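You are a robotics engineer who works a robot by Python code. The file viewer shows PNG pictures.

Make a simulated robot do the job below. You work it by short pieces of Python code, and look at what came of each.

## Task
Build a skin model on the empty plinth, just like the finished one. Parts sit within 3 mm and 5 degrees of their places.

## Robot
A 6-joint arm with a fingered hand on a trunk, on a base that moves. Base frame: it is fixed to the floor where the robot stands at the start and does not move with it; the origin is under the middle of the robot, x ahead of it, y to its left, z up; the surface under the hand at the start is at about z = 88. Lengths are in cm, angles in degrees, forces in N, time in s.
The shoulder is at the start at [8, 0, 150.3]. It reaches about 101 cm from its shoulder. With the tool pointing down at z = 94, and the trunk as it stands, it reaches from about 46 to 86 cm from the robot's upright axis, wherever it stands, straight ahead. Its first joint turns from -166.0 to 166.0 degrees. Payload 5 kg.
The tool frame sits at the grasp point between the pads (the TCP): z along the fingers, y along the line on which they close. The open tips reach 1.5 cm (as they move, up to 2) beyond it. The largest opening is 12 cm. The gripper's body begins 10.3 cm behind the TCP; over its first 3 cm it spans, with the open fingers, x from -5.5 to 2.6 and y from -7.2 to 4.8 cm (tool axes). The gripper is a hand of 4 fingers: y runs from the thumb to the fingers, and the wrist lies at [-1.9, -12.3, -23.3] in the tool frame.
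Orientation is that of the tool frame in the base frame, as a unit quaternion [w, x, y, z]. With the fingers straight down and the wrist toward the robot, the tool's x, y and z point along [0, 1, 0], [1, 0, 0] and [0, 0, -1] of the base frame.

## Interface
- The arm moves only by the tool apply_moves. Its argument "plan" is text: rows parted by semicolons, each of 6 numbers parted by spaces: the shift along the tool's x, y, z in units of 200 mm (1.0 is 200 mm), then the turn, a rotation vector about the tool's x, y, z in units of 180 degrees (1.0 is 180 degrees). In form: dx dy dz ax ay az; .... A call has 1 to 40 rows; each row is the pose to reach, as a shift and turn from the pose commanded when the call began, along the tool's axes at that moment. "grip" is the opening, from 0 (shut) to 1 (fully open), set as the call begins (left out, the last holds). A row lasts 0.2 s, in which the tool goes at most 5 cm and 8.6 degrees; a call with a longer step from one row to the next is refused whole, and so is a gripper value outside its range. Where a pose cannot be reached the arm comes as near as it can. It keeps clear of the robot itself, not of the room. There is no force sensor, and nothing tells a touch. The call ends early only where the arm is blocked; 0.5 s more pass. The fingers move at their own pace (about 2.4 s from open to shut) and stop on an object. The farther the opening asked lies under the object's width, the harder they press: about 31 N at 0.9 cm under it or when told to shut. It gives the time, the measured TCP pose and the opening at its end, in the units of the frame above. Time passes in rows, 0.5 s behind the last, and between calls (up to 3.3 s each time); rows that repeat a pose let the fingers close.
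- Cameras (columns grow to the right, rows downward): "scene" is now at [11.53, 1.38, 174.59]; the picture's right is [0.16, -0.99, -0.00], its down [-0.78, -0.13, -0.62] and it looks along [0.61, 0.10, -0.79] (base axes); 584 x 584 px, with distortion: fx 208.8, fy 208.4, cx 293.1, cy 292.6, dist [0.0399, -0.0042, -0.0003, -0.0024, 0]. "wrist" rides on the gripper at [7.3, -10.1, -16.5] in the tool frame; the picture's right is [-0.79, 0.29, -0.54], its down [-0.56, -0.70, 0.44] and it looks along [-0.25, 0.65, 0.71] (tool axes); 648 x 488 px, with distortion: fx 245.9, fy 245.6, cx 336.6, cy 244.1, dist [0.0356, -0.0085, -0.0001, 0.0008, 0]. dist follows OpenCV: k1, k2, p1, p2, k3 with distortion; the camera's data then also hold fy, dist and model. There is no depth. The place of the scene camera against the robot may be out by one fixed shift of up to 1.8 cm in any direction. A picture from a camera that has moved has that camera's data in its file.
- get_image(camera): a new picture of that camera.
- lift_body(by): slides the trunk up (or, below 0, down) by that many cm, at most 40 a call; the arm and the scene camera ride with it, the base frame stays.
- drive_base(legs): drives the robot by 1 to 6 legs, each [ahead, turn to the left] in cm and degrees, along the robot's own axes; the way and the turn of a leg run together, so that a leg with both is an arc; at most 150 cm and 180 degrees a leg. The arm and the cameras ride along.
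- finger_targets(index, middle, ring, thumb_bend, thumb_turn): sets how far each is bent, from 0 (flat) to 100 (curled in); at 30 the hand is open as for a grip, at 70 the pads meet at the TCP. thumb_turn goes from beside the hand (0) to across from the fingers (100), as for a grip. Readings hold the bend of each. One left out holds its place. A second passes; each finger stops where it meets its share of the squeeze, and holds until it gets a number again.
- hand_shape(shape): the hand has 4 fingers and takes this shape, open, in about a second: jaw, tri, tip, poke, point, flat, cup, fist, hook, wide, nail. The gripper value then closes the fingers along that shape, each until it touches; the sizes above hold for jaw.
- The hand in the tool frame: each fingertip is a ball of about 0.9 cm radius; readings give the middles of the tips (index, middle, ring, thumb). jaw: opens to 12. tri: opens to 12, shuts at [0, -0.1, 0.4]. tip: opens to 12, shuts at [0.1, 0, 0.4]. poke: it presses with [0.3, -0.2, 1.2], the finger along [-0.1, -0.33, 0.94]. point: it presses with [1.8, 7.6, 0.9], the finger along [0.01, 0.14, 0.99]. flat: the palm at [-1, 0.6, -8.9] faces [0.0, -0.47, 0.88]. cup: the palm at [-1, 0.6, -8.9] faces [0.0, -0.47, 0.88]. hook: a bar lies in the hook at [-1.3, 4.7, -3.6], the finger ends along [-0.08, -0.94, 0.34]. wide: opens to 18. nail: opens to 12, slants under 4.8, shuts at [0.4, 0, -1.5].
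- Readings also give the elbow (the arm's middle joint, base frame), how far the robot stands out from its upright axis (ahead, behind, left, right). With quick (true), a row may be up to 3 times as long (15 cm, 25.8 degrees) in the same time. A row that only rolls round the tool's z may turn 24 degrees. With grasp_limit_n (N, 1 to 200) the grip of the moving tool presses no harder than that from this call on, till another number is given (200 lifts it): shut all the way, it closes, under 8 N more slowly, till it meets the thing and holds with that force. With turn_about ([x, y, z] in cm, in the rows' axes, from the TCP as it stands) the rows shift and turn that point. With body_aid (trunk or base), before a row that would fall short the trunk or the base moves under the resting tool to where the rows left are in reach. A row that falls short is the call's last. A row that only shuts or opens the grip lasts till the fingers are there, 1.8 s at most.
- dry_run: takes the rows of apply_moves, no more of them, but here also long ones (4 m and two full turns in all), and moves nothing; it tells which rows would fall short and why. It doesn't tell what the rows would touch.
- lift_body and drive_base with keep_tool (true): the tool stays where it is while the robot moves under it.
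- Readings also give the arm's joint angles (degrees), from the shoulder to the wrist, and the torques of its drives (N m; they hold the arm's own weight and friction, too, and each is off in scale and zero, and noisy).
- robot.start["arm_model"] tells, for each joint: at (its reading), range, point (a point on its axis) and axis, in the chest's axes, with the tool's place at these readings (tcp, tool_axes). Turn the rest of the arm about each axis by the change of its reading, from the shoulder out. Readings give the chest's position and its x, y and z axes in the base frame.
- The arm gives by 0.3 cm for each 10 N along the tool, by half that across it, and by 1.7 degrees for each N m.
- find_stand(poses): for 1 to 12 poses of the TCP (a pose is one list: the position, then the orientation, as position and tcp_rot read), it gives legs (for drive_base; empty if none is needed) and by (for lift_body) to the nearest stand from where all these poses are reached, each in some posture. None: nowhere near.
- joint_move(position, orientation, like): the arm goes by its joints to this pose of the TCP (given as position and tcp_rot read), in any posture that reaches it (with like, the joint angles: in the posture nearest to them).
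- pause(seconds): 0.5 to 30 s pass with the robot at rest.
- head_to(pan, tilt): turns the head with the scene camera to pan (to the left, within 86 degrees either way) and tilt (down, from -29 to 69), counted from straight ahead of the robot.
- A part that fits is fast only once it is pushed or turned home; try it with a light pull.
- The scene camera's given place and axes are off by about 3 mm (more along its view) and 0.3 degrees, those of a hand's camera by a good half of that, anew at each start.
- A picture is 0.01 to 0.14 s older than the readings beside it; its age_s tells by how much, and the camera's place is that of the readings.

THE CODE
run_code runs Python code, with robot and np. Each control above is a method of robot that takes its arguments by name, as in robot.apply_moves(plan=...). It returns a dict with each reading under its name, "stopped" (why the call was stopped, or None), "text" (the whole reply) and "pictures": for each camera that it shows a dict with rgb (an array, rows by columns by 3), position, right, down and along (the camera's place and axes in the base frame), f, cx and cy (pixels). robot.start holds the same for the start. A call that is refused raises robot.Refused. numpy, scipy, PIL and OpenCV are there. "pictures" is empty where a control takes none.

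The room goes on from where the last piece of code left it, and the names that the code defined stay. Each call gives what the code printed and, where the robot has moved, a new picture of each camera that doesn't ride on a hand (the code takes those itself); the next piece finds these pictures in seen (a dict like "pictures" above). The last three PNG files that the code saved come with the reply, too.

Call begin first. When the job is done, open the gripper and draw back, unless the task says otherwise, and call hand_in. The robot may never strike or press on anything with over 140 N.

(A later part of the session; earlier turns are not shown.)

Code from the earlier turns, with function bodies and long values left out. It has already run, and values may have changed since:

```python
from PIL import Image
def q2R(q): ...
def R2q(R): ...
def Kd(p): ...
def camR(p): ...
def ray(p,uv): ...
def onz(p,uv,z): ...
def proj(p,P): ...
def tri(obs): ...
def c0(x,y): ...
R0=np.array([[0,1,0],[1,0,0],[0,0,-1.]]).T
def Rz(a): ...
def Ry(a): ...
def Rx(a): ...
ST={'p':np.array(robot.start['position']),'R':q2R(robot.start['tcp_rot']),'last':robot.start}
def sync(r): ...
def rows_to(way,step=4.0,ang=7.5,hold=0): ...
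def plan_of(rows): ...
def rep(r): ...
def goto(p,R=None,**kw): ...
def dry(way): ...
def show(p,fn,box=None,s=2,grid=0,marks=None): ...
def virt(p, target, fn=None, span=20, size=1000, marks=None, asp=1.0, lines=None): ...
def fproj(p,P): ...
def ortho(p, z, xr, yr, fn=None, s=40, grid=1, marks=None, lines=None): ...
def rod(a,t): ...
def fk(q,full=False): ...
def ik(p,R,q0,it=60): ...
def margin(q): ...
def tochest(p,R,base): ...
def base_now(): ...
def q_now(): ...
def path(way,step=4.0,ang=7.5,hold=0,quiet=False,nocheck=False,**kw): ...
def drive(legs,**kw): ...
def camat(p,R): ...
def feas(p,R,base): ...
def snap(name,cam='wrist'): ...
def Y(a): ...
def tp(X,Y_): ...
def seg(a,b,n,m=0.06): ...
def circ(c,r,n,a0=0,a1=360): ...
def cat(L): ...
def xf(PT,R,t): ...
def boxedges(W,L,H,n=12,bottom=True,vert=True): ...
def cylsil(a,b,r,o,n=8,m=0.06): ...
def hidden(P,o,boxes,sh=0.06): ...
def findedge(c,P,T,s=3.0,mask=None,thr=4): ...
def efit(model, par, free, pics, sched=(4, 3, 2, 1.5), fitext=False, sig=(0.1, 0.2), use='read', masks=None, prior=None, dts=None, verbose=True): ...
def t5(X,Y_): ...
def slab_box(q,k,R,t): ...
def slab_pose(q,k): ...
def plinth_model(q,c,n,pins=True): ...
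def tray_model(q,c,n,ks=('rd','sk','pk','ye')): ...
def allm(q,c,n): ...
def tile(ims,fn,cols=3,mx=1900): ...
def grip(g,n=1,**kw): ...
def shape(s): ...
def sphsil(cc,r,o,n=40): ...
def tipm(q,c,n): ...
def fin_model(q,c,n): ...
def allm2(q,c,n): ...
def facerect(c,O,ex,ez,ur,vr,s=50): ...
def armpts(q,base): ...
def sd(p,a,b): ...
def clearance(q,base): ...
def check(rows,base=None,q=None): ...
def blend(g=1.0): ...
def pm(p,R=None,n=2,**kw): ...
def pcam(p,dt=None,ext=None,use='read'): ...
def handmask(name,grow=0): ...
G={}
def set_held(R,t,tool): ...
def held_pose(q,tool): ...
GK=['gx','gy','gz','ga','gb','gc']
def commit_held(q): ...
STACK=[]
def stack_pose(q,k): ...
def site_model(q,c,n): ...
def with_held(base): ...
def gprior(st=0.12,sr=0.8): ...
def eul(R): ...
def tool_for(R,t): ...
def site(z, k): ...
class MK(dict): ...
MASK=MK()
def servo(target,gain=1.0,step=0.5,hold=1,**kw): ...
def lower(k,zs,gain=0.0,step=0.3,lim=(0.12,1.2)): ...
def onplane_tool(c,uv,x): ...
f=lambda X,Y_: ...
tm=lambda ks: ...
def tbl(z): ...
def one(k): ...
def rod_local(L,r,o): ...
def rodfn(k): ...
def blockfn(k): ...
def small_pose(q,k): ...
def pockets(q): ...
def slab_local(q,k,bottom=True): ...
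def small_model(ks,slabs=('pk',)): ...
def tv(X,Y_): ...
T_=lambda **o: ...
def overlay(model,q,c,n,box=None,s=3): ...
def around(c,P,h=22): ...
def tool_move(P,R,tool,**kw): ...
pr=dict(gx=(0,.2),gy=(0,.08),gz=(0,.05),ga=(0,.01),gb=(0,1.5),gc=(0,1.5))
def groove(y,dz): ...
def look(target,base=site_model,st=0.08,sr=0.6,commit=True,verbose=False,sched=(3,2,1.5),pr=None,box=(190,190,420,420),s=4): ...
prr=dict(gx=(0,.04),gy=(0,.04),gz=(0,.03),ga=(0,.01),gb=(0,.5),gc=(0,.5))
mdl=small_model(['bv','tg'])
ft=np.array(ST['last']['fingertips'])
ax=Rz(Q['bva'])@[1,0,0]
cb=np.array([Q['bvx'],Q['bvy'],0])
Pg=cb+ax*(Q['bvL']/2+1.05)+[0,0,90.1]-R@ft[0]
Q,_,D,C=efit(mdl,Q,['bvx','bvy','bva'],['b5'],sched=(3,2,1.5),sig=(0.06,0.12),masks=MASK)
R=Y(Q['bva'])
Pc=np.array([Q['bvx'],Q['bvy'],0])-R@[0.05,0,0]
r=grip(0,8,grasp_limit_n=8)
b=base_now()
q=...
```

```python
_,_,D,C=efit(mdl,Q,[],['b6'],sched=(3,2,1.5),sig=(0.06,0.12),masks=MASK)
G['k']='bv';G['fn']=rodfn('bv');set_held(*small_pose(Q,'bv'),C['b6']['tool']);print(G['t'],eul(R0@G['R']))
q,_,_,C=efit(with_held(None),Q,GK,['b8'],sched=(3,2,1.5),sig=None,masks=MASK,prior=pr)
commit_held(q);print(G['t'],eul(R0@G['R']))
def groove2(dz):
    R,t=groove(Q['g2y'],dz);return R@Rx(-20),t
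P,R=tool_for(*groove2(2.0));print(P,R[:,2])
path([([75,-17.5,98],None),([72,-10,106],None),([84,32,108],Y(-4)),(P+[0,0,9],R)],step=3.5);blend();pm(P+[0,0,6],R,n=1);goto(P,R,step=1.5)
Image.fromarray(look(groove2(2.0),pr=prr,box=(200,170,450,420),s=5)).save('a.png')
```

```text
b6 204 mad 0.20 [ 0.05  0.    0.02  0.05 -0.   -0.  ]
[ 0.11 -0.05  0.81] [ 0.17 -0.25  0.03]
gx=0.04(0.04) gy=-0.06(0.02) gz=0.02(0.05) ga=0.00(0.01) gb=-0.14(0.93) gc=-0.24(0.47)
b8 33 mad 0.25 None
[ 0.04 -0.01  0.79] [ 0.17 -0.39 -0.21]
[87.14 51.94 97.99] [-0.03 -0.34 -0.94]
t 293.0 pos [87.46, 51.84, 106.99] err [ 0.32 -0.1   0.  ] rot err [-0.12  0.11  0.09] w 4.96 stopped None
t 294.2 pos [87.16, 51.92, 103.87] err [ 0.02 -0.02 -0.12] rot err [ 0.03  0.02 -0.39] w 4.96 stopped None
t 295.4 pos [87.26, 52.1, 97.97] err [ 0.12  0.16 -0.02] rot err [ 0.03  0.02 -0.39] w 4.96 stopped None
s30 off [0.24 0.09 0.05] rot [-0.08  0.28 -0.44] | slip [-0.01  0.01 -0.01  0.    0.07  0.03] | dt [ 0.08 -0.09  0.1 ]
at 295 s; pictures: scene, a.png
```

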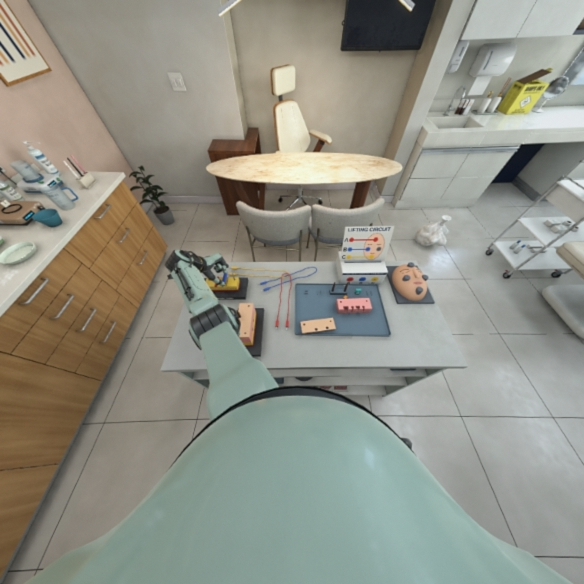

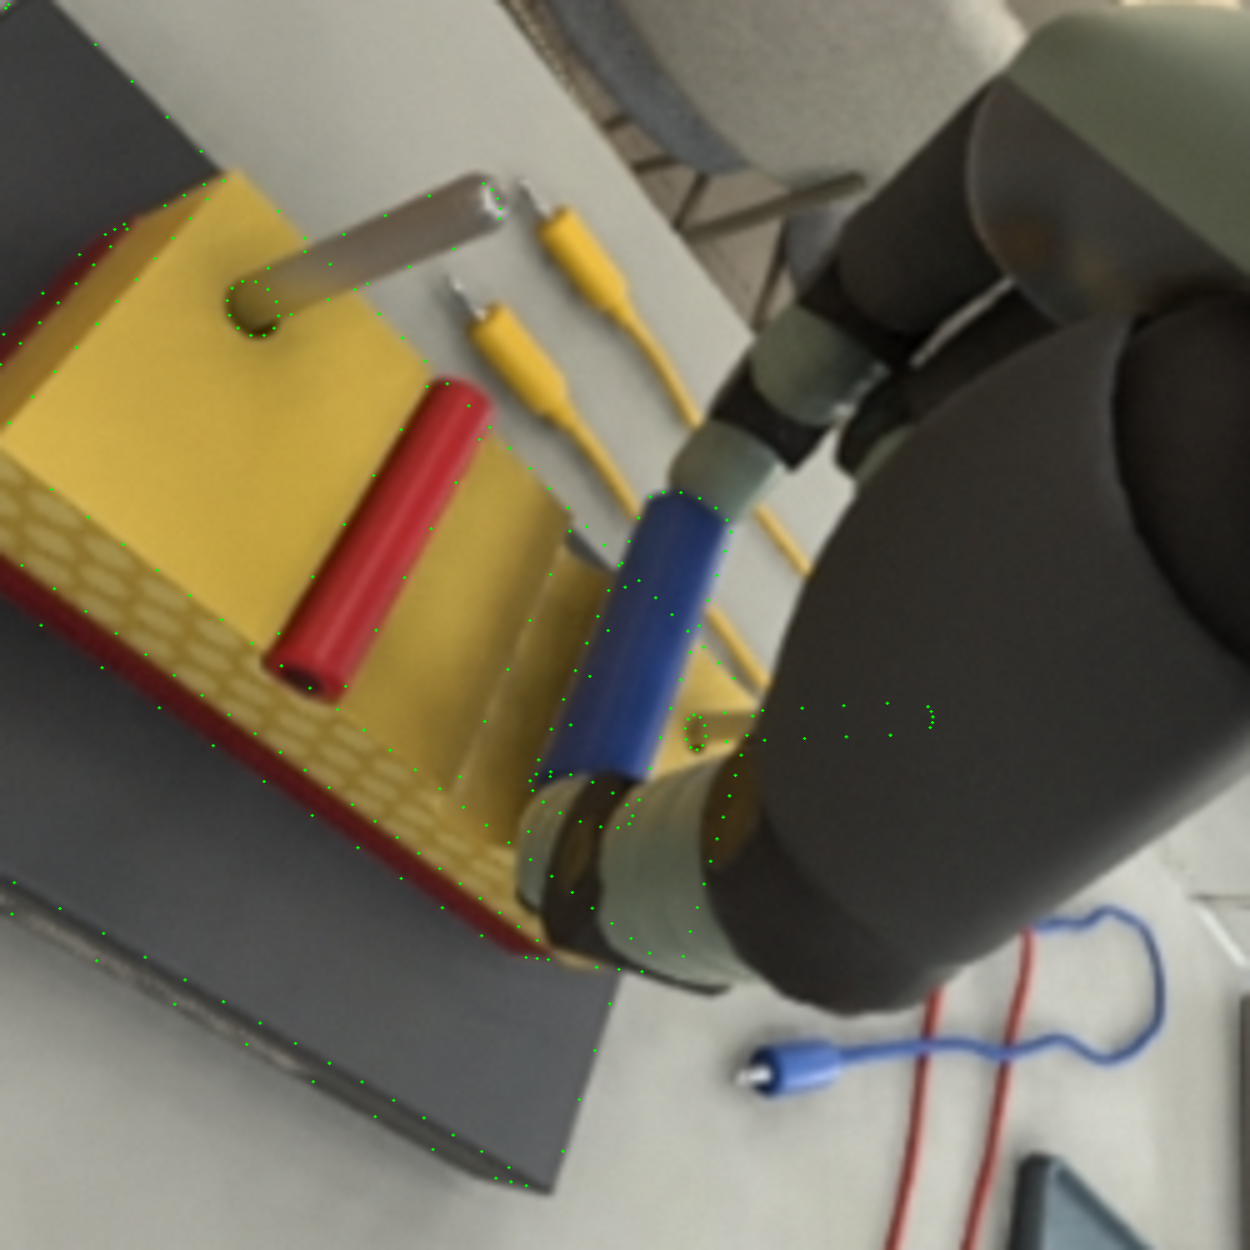

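```python
servo(groove2(0.5),step=0.4);look(groove2(0.5),pr=prr)
servo(groove2(0.0),0.7,step=0.25);i1=look(groove2(0.0),pr=prr,box=(240,220,400,400),s=5);print(ST['last']['joint torques'])
r=grip(6.6/12,5);snap('b9')
goto(ST['p']+[0,0,8.5],None,step=1.5);blend();goto([84,47,104],Y(-4));snap('c4')
goto([81,55,104],Y(-35));snap('c5')
Q.update(rvdx=0,rvdy=0,rvdz2=0,rvda=0,bvdx=0,bvdy=0,bvdz2=0,bvda=0)
def site2(q,c,n):
    P,T,B=site_model(q,c,n);E=[(P,T)];R,t=stack_pose(q,'ye')
    for k,y in(('rv',q['g1y']),('bv',q['g2y'])):
        E.append(rodfn(k)(q,c,R@Rz(q[k+'da']),t+R@[q[k+'dx'],y+q[k+'dy'],q[k+'dz2']])[0])
    return (*cat(E),B)
Q,_,D,C=efit(site2,Q,[k+s for k in('rv','bv') for s in('dx','dy','dz2','da')],['c4','c5','b9'],sched=(3,2,1.5),sig=(0.08,0.15),masks=MASK)
tile([i1]+[overlay(site2,Q,C[n],n,b,4) for n,b in(('c4',(130,150,350,340)),('c5',(200,170,400,340)))],'a.png',3)
```

```text
t 296.5 pos [87.21, 51.9, 96.41] err [ 0.32  0.04 -0.06] rot err [-0.11  0.3  -0.44] w 4.96 stopped None
s31 off [ 0.02 -0.09 -0.  ] rot [-0.06  0.2   0.06] | slip [-0.02  0.02 -0.01  0.    0.06  0.04] | dt [ 0.02 -0.09  0.1 ]
t 297.4 pos [87.12, 52.04, 96.07] err [0.24 0.12 0.13] rot err [-0.25 -0.14 -0.59] w 4.96 stopped None
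s32 off [-0.01 -0.01  0.07] rot [-0.08 -0.14  0.04] | slip [-0.01  0.01 -0.01  0.    0.08  0.21] | dt [ 0.03 -0.12  0.02]
[-0.21, 41.71, 0.47, 10.62, -1.24, 0.44, -0.15]
t 301.2 pos [87.11, 51.85, 104.27] err [ 0.23 -0.07 -0.17] rot err [-0.08 -0.14 -0.51] w 6.61 stopped None
t 302.2 pos [84.02, 47.03, 104.22] err [0.02 0.03 0.22] rot err [ 0.16 -0.01  0.6 ] w 6.61 stopped None
t 303.6 pos [81.09, 55.28, 104.08] err [0.09 0.28 0.08] rot err [ 0.26 -0.25  0.28] w 6.61 stopped None
rvdx=-0.02(0.03) rvdy=0.03(0.02) rvdz2=0.04(0.03) rvda=-0.22(0.34) bvdx=0.12(0.04) bvdy=-0.07(0.03) bvdz2=-0.20(0.05) bvda=0.67(0.56)
c4 324 mad 0.18 [ 0.14  0.02  0.04 -0.02 -0.08 -0.09]
c5 324 mad 0.25 [ 0.05 -0.    0.09 -0.02  0.   -0.07]
b9 246 mad 0.26 [ 0.04 -0.12  0.    0.03  0.01 -0.1 ]
at 304 s; pictures: scene, a.png
```

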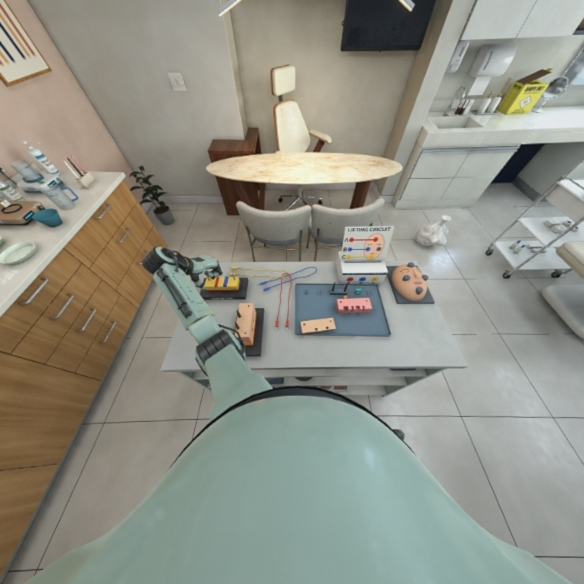

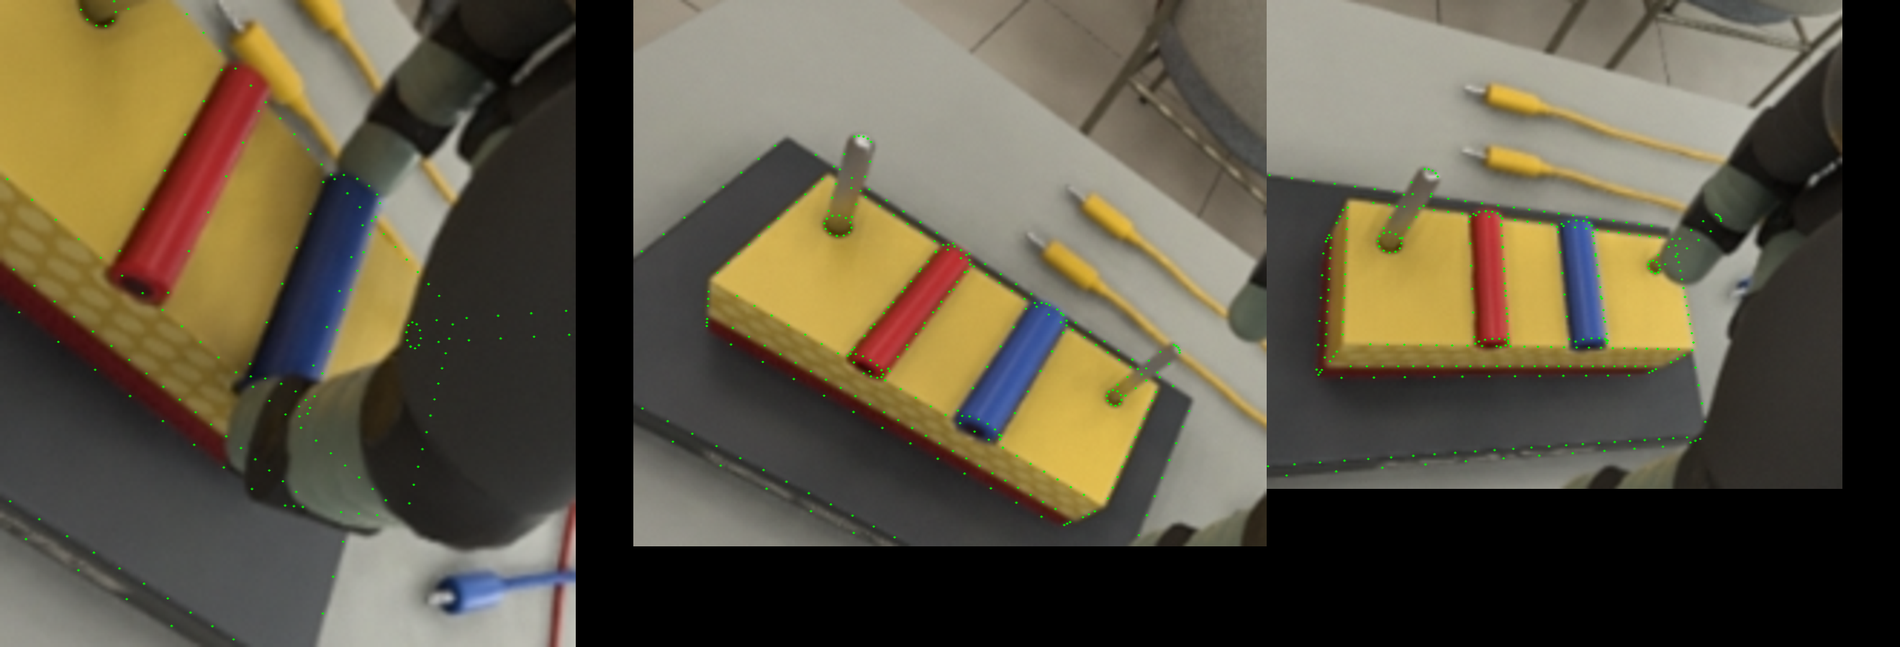

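```python
path([([84,46,111],Y(-4)),([80,25,110],None),([70,-6,104],None)]);blend()
shape('tri');r=grip(7.0/12,3,grasp_limit_n=25);print(r['fingertips'])
R=Y(Q['pka']);Pc=np.array([Q['pkx'],Q['pky'],0])+R@[0.12,0,0]
pm(Pc+[0,0,96.5],R,step=2);snap('q1')
Q,_,D,C=efit(tm(('pk','sk')),Q,['pkx','pky','pka'],['q1'],sched=(3,2,1.5),sig=(0.06,0.12),masks=MASK)
Image.fromarray(overlay(tm(('pk','sk')),Q,C['q1'],'q1',(200,180,430,410),5)).save('a.png')
```

```text
t 308.1 pos [69.95, -5.86, 104.01] err [-0.05  0.14  0.01] rot err [0.17 0.16 0.27] w 6.61 stopped None
[[1.06, 4.4, 0.52], [-1.12, 4.46, 0.52], [-3.32, -0.85, -6.5], [-0.02, -4.48, 0.39]]
t 313.1 pos [71.02, -7.15, 96.51] err [-0.16  0.07  0.01] rot err [-0.16  0.   -0.07] w 6.92 stopped None
pkx=71.09(0.03) pky=-7.42(0.02) pka=-2.73(0.17)
q1 176 mad 0.07 [ 0.06 -0.04  0.03 -0.03 -0.05 -0.05]
at 313 s; pictures: scene, a.png
```

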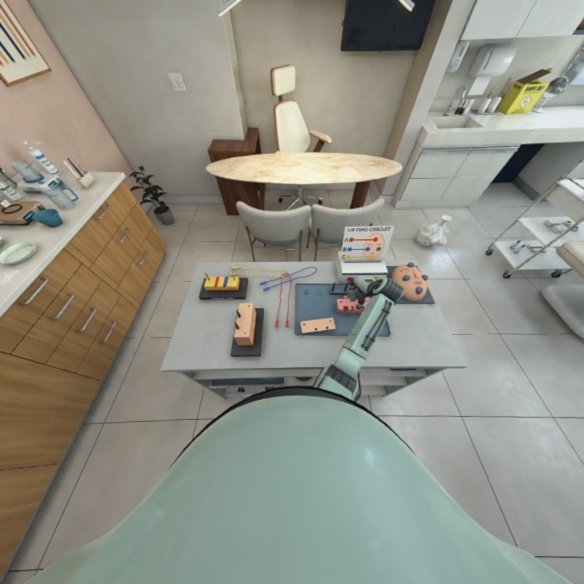

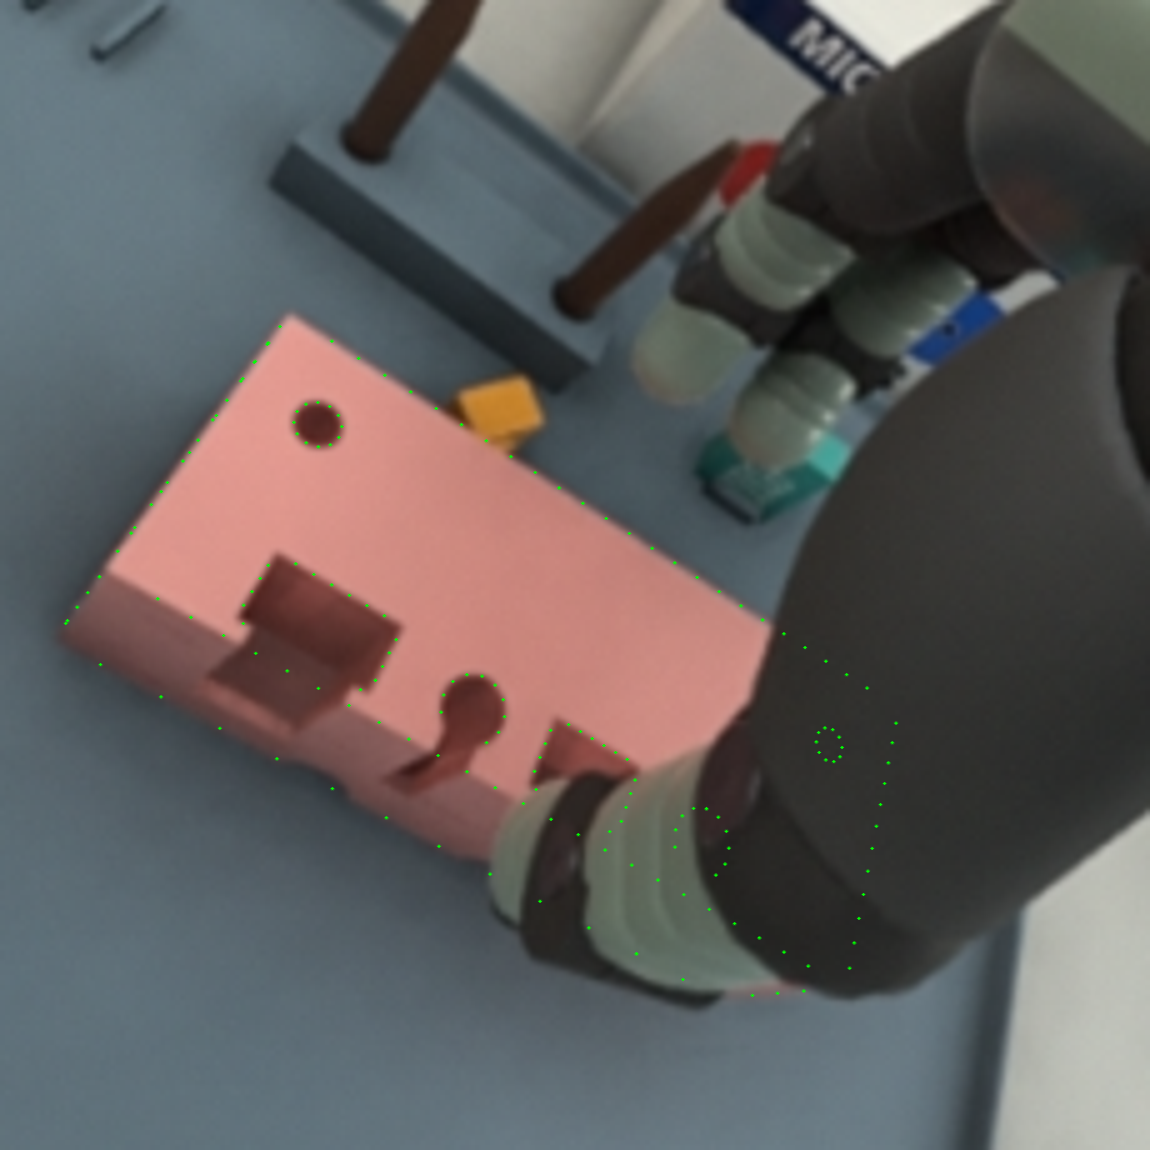

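```python
R=Y(Q['pka']);Pc=np.array([Q['pkx'],Q['pky'],0])+R@[0.08,0,0]
tool_move(Pc+[0,0,92.05],R,C['q1']['tool'],step=1.0,hold=1);snap('q2')
r=grip(0,6,grasp_limit_n=25);rep(r);print(r['fingertips']);snap('q3')
goto(ST['p']+[0,0,4],None,step=0.8);snap('q4');print(ST['last']['fingertips'])
_,_,D,C=efit(tm(('pk','sk')),Q,[],['q2'],sched=(3,2,1.5),sig=(0.06,0.12),masks=MASK)
G['k']='pk';set_held(*slab_pose(Q,'pk'),C['q2']['tool']);print(G['t'],eul(R0@G['R']))
q,_,_,C=efit(with_held(None),Q,GK,['q4'],sched=(4,3,2,1.5),sig=None,masks=MASK,prior=gprior())
commit_held(q);print(G['t'],eul(R0@G['R']))
tile([show(n,None,(200,190,420,410),2.8) for n in('q2','q3')]+[overlay(with_held(None),Q,C['q4'],'q4',(200,190,420,410),2.8)],'a.png',3)
```

```text
t 314.6 pos [71.14, -7.29, 92.06] err [-0.03  0.06  0.1 ] rot err [ 0.19 -0.21  0.03] w 6.92 stopped None
t 317.1 pos [71.14, -7.28, 92.06] err [-0.03  0.07  0.1 ] rot err [ 0.19 -0.21  0.03] w 4.75 stopped None
[[1.12, 3.41, 0.54], [-1.16, 3.34, 0.5], [-3.27, -0.64, -7.66], [-0.07, -3.6, 0.47]]
t 318.5 pos [71.09, -7.2, 96.09] err [-0.08  0.15  0.13] rot err [ 0.19 -0.21  0.03] w 4.71 stopped None
[[1.12, 3.41, 0.54], [-1.16, 3.34, 0.5], [-3.28, -0.51, -7.82], [-0.07, -3.6, 0.47]]

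q2 158 mad 0.11 [-0.1  -0.05 -0.04  0.01 -0.03 -0.05]
[-0.07  0.08 -0.79] [-0.41  0.09 -0.03]
gx=-0.09(0.02) gy=-0.01(0.01) gz=-0.05(0.03) ga=-0.10(0.24) gb=0.19(0.24) gc=-0.34(0.13)
q4 97 mad 0.05 None
[-0.08 -0.01 -0.74] [-0.51  0.28 -0.36]
at 319 s; pictures: scene, a.png
```

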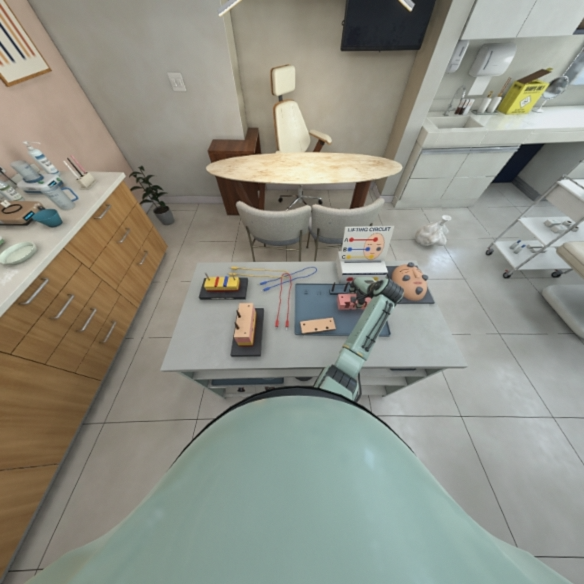

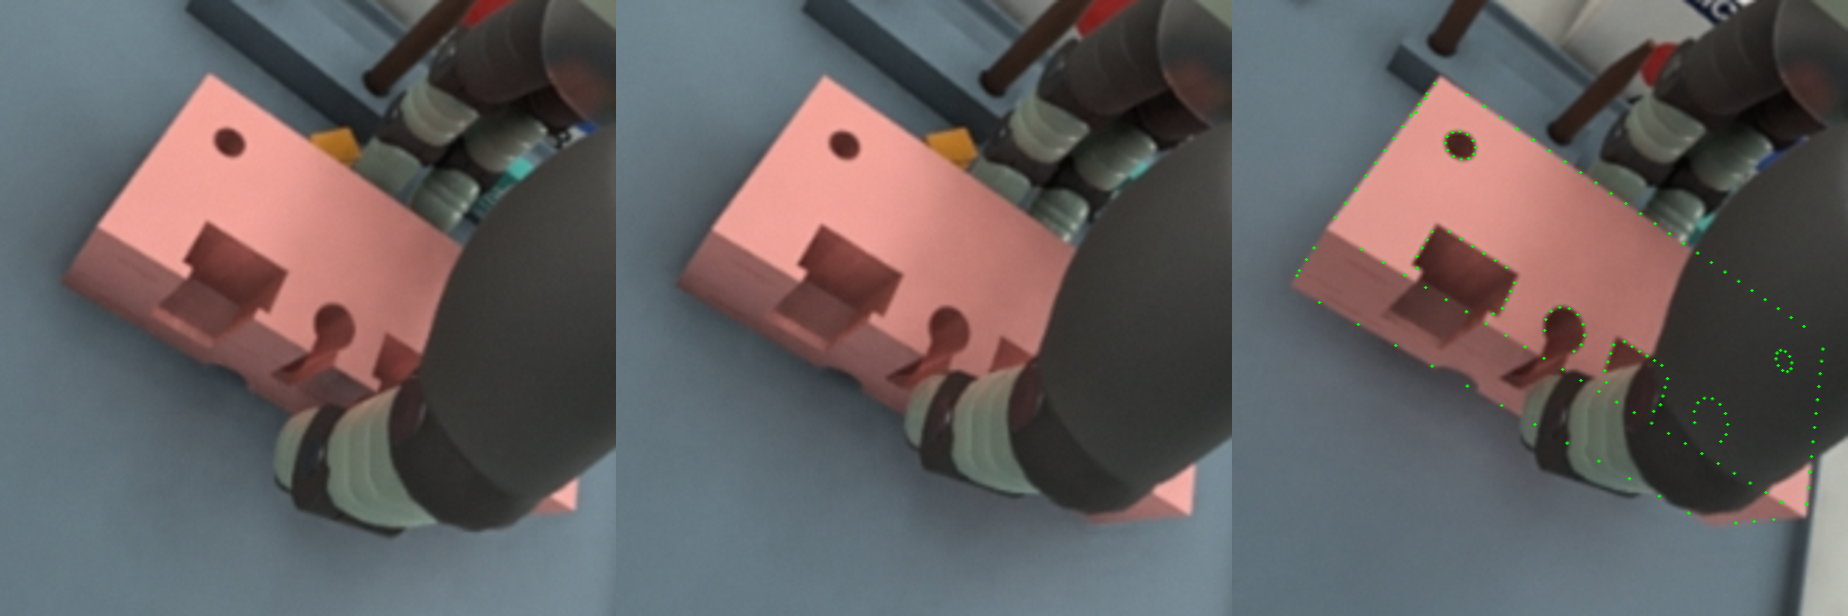

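```python
BIAS={'a':0.15}
def site(z,k): return Rz(Q['pa']+BIAS['a']),np.array([Q['px'],Q['py'],z+Q[k+'H']])
P,R=tool_for(*site(101.6,'pk'))
path([([71,-7.3,108],None),([86,28,109],R),(P+[0,0,2.5],R)],step=3);blend();pm(P,R)
ims=[look(site(101.6,'pk'),verbose=True)]
servo(site(100.9,'pk'));ims.append(look(site(100.9,'pk')))
servo(site(100.75,'pk'),0.7);ims.append(look(site(100.75,'pk'),box=(180,180,440,440),s=5))
Image.fromarray(ims[-1]).save('a.png')
```

```text
t 324.5 pos [87.44, 53.84, 107.7] err [ 0.12 -0.03  0.14] rot err [ 0.06 -0.27 -0.41] w 4.59 stopped None
t 326.4 pos [87.3, 54.04, 105.12] err [-0.02  0.17  0.06] rot err [-0.02 -0.19  0.16] w 4.65 stopped None
gx=-0.01(0.02) gy=0.04(0.01) gz=-0.03(0.03) ga=0.85(0.22) gb=0.43(0.24) gc=0.18(0.15)
s33 225 mad 0.15 [ 0.09 -0.1   0.01 -0.05 -0.05  0.08]
s33 off [0.09 0.1  0.06] rot [0.83 0.16 0.4 ] | slip [-0.01  0.04 -0.03  0.85  0.43  0.18] | dt [ 0.09 -0.1   0.01]
t 327.4 pos [87.15, 53.88, 104.44] err [-0.08  0.12  0.14] rot err [-0.22  0.19  0.07] w 4.64 stopped None
s34 off [-0.06 -0.07  0.07] rot [0.2  0.48 0.25] | slip [ 0.01 -0.01  0.01  0.36  0.19  0.33] | dt [ 0.13 -0.07  0.01]
t 327.9 pos [87.24, 53.86, 104.18] err [-0.04  0.06  0.1 ] rot err [ 0.   -0.05 -0.16] w 4.64 stopped None
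s35 off [ 0.04 -0.02 -0.03] rot [ 0.31  0.02 -0.25] | slip [ 0.   -0.   -0.01  0.08  0.03  0.  ] | dt [ 0.07 -0.08  0.01]
at 328 s; pictures: scene, a.png
```

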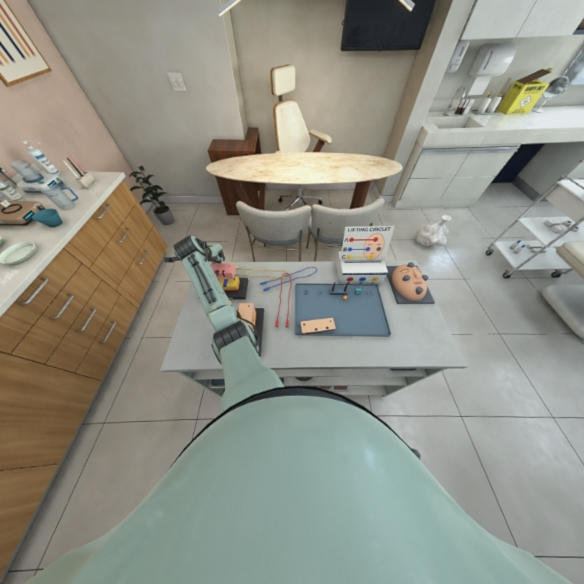

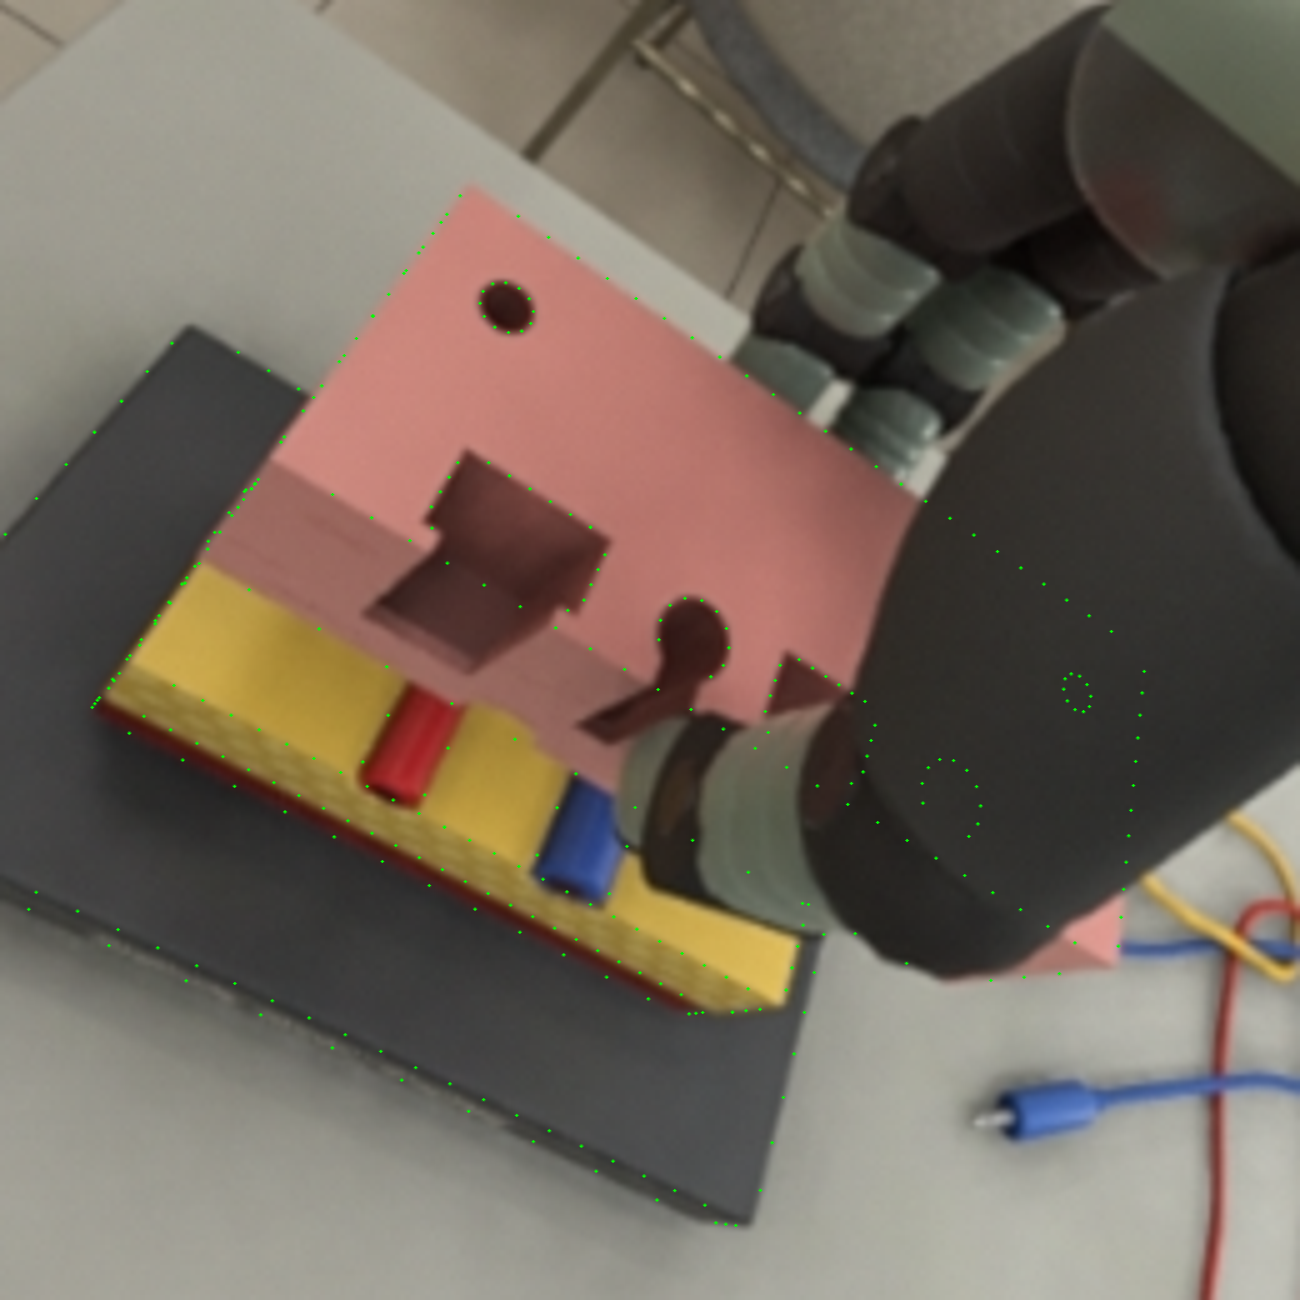

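```python
ims=lower('pk',[100.35,100.05,99.7,99.2,98.4],gain=0.4,step=0.25,lim=(0.12,0.9))
tile(ims[-2:],'a.png',2)
```

```text
s36 off [ 0.02 -0.08 -0.09] rot [ 0.31  0.21 -0.34] | slip [ 0.    0.    0.   -0.02  0.03  0.02] | dt [ 0.09 -0.11 -0.01]
  z 100.35 torq [-0.61, 43.45, 0.5, 14.01, -0.63, 1.3, -0.18]
s37 off [-0.04 -0.07  0.06] rot [ 0.02  0.12 -0.07] | slip [ 0.   -0.    0.    0.21 -0.06 -0.2 ] | dt [ 0.19 -0.04  0.02]
  z 100.05 torq [-0.71, 42.54, 0.51, 13.09, -0.66, 1.35, -0.1]
s38 off [-0.04 -0.03 -0.07] rot [ 0.13  0.19 -0.16] | slip [-0.    0.    0.    0.04  0.02 -0.03] | dt [0.11 0.01 0.02]
  z 99.7 torq [-1.16, 43.45, 0.24, 13.73, -0.71, 1.34, -0.06]
s39 off [ 0.07 -0.03  0.  ] rot [-0.1  0.2  0.2] | slip [-0.    0.    0.   -0.15  0.03  0.15] | dt [ 0.09 -0.05  0.03]
  z 99.2 torq [-0.74, 44.83, 1.34, 13.4, -0.55, 1.32, -0.12]
s40 off [0.08 0.05 0.05] rot [-0.27  0.02 -0.11] | slip [-0.01  0.   -0.   -0.15  0.18 -0.07] | dt [ 0.06 -0.01  0.03]
  z 98.4 torq [-0.23, 44.97, 0.53, 13.22, -0.67, 1.62, -0.09]
at 332 s; pictures: scene, a.png
```

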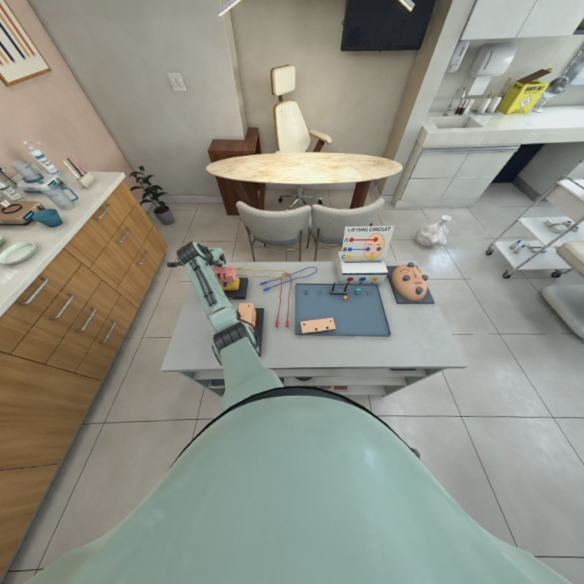

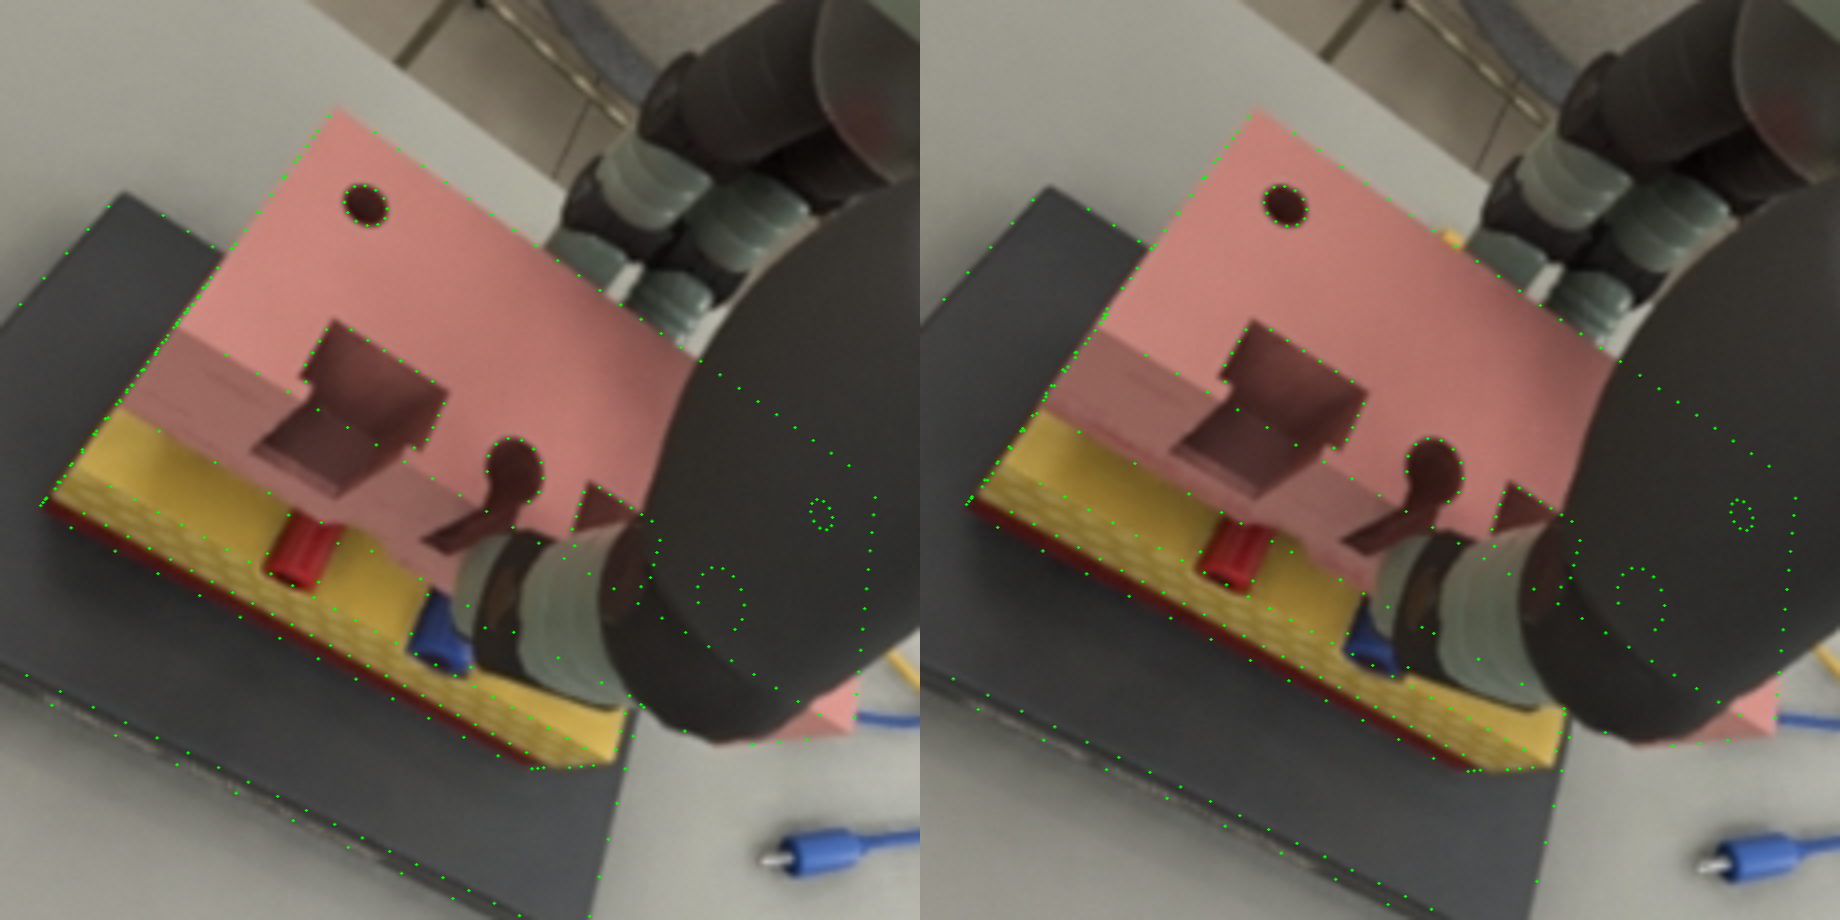

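```python
ims=lower('pk',[97.2,96.2,95.6,95.25],gain=0.4,step=0.3,lim=(0.12,0.9))
tile(ims[-2:],'a.png',2)
```

```text
s41 off [-0.05  0.04 -0.  ] rot [ 0.2  -0.23  0.08] | slip [ 0.01 -0.    0.    0.08 -0.1   0.06] | dt [ 0.   -0.01 -0.06]
  z 97.2 torq [-0.42, 43.52, 0.79, 13.26, -0.67, 1.24, -0.1]
s42 off [ 0.03  0.05 -0.05] rot [ 0.23 -0.35 -0.06] | slip [-0.02 -0.01  0.   -0.03 -0.18 -0.06] | dt [0.13 0.04 0.05]
  z 96.2 torq [-0.8, 43.36, 0.02, 13.8, -0.55, 1.46, -0.11]
s43 off [-0.01 -0.03 -0.  ] rot [ 0.16 -0.44 -0.09] | slip [ 0.    0.    0.    0.35 -0.04 -0.06] | dt [ 0.08 -0.07  0.01]
  z 95.6 torq [-0.56, 42.9, 0.17, 13.65, -0.77, 1.21, -0.08]
s44 off [-0.06 -0.07 -0.01] rot [ 0.14  0.25 -0.12] | slip [ 0.    0.    0.    0.    0.05 -0.03] | dt [ 0.03  0.07 -0.03]
  z 95.25 torq [-1.57, 41.79, 0.52, 13.68, -0.47, 1.11, -0.15]
at 336 s; pictures: scene, a.png
```

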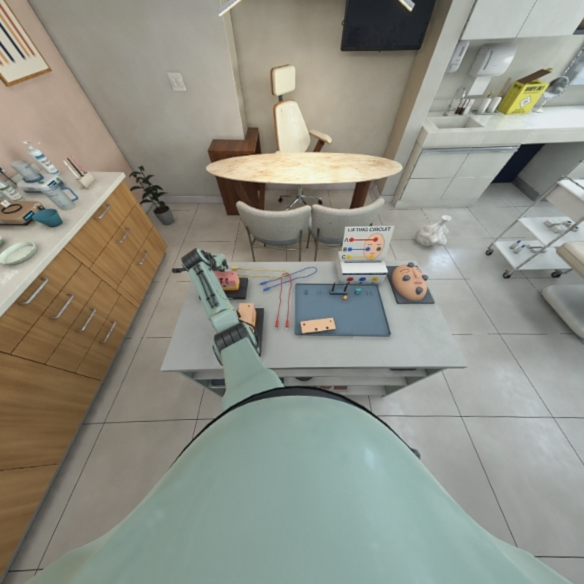

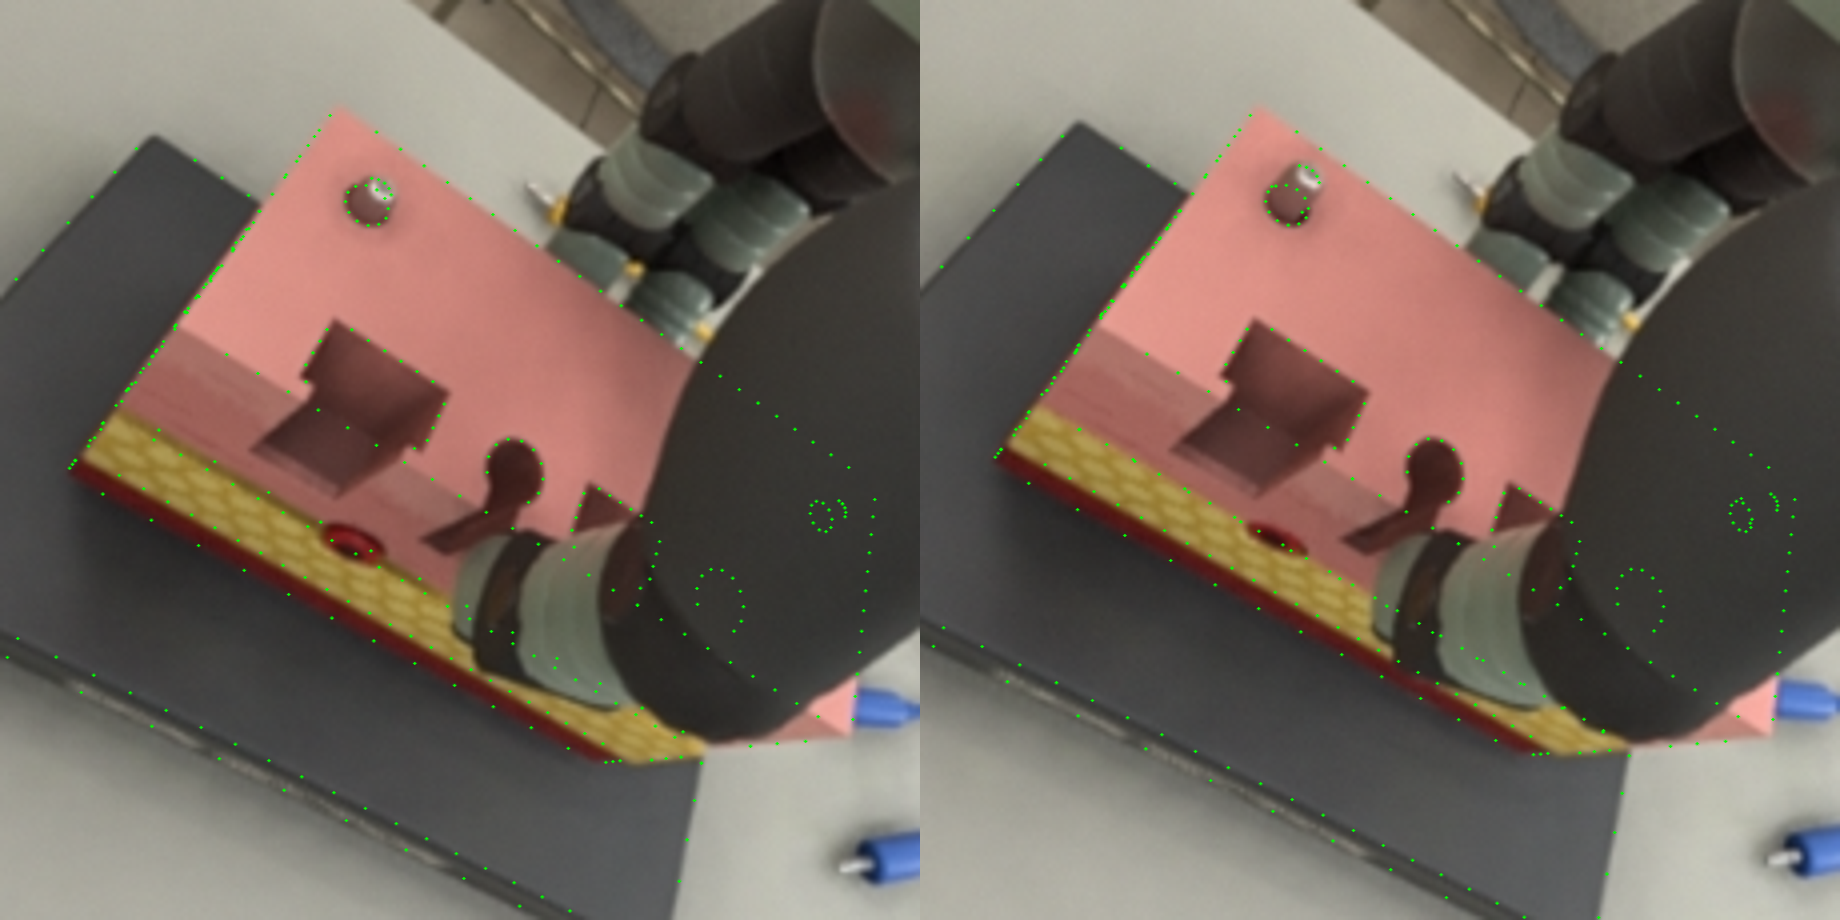

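```python
r=goto(ST['p']+[0.04,0.03,-0.12],None,hold=1);print(r['joint torques'])
r=grip(7.4/12,5);print(r['fingertips'],r['width'])
goto(ST['p']+[0,0,8],None,step=2);blend()
goto([82,47,106],Y(-4));snap('c6')
goto([80,55,106],Y(-35));snap('c7')
STACK[:]=['rd','ye','pk']
Q,_,D,C=efit(site_model,Q,['pkdx','pkdy','pkdz','pkda','tpx0','tpx1','opx0','opx1','tpw','opw'],['c6','c7'],sched=(2,1.5,1.2),sig=(0.08,0.15),masks=MASK)
tile([overlay(site_model,Q,C[n],n,b,4.4) for n,b in(('c6',(140,110,355,325)),('c7',(200,130,415,345)))],'a.png',2)
```

```text
t 336.7 pos [87.27, 53.7, 98.7] err [-0.01 -0.18  0.11] rot err [-0.25  0.17 -0.16] w 4.66 stopped None
[-0.41, 41.81, 0.4, 12.05, -0.39, 1.02, -0.06]
[[1.02, 4.62, 0.54], [-1.08, 4.56, 0.5], [-3.37, -0.84, -6.48], [-0.03, -4.84, 0.3]] 7.29
t 340.2 pos [87.11, 53.98, 106.82] err [-0.17  0.1   0.23] rot err [-0.09  0.    0.01] w 7.3 stopped None
t 341.2 pos [82.2, 46.98, 106.02] err [ 0.2  -0.02  0.02] rot err [ 0.16 -0.17  0.11] w 7.3 stopped None
t 342.8 pos [80.16, 54.82, 105.94] err [ 0.16 -0.18 -0.06] rot err [ 0.11 -0.2  -0.08] w 7.3 stopped None
pkdx=-0.07(0.02) pkdy=-0.05(0.02) pkdz=0.19(0.04) pkda=0.05(0.12) tpx0=-2.48(0.03) tpx1=-1.22(0.02) opx0=-2.81(0.04) opx1=-1.67(0.06) tpw=2.46(0.03) opw=1.85(0.04)
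c6 291 mad 0.12 [ 0.07 -0.04  0.09  0.03 -0.11  0.02]
c7 296 mad 0.15 [ 0.12 -0.02  0.01 -0.09 -0.13 -0.06]
at 343 s; pictures: scene, a.png
```

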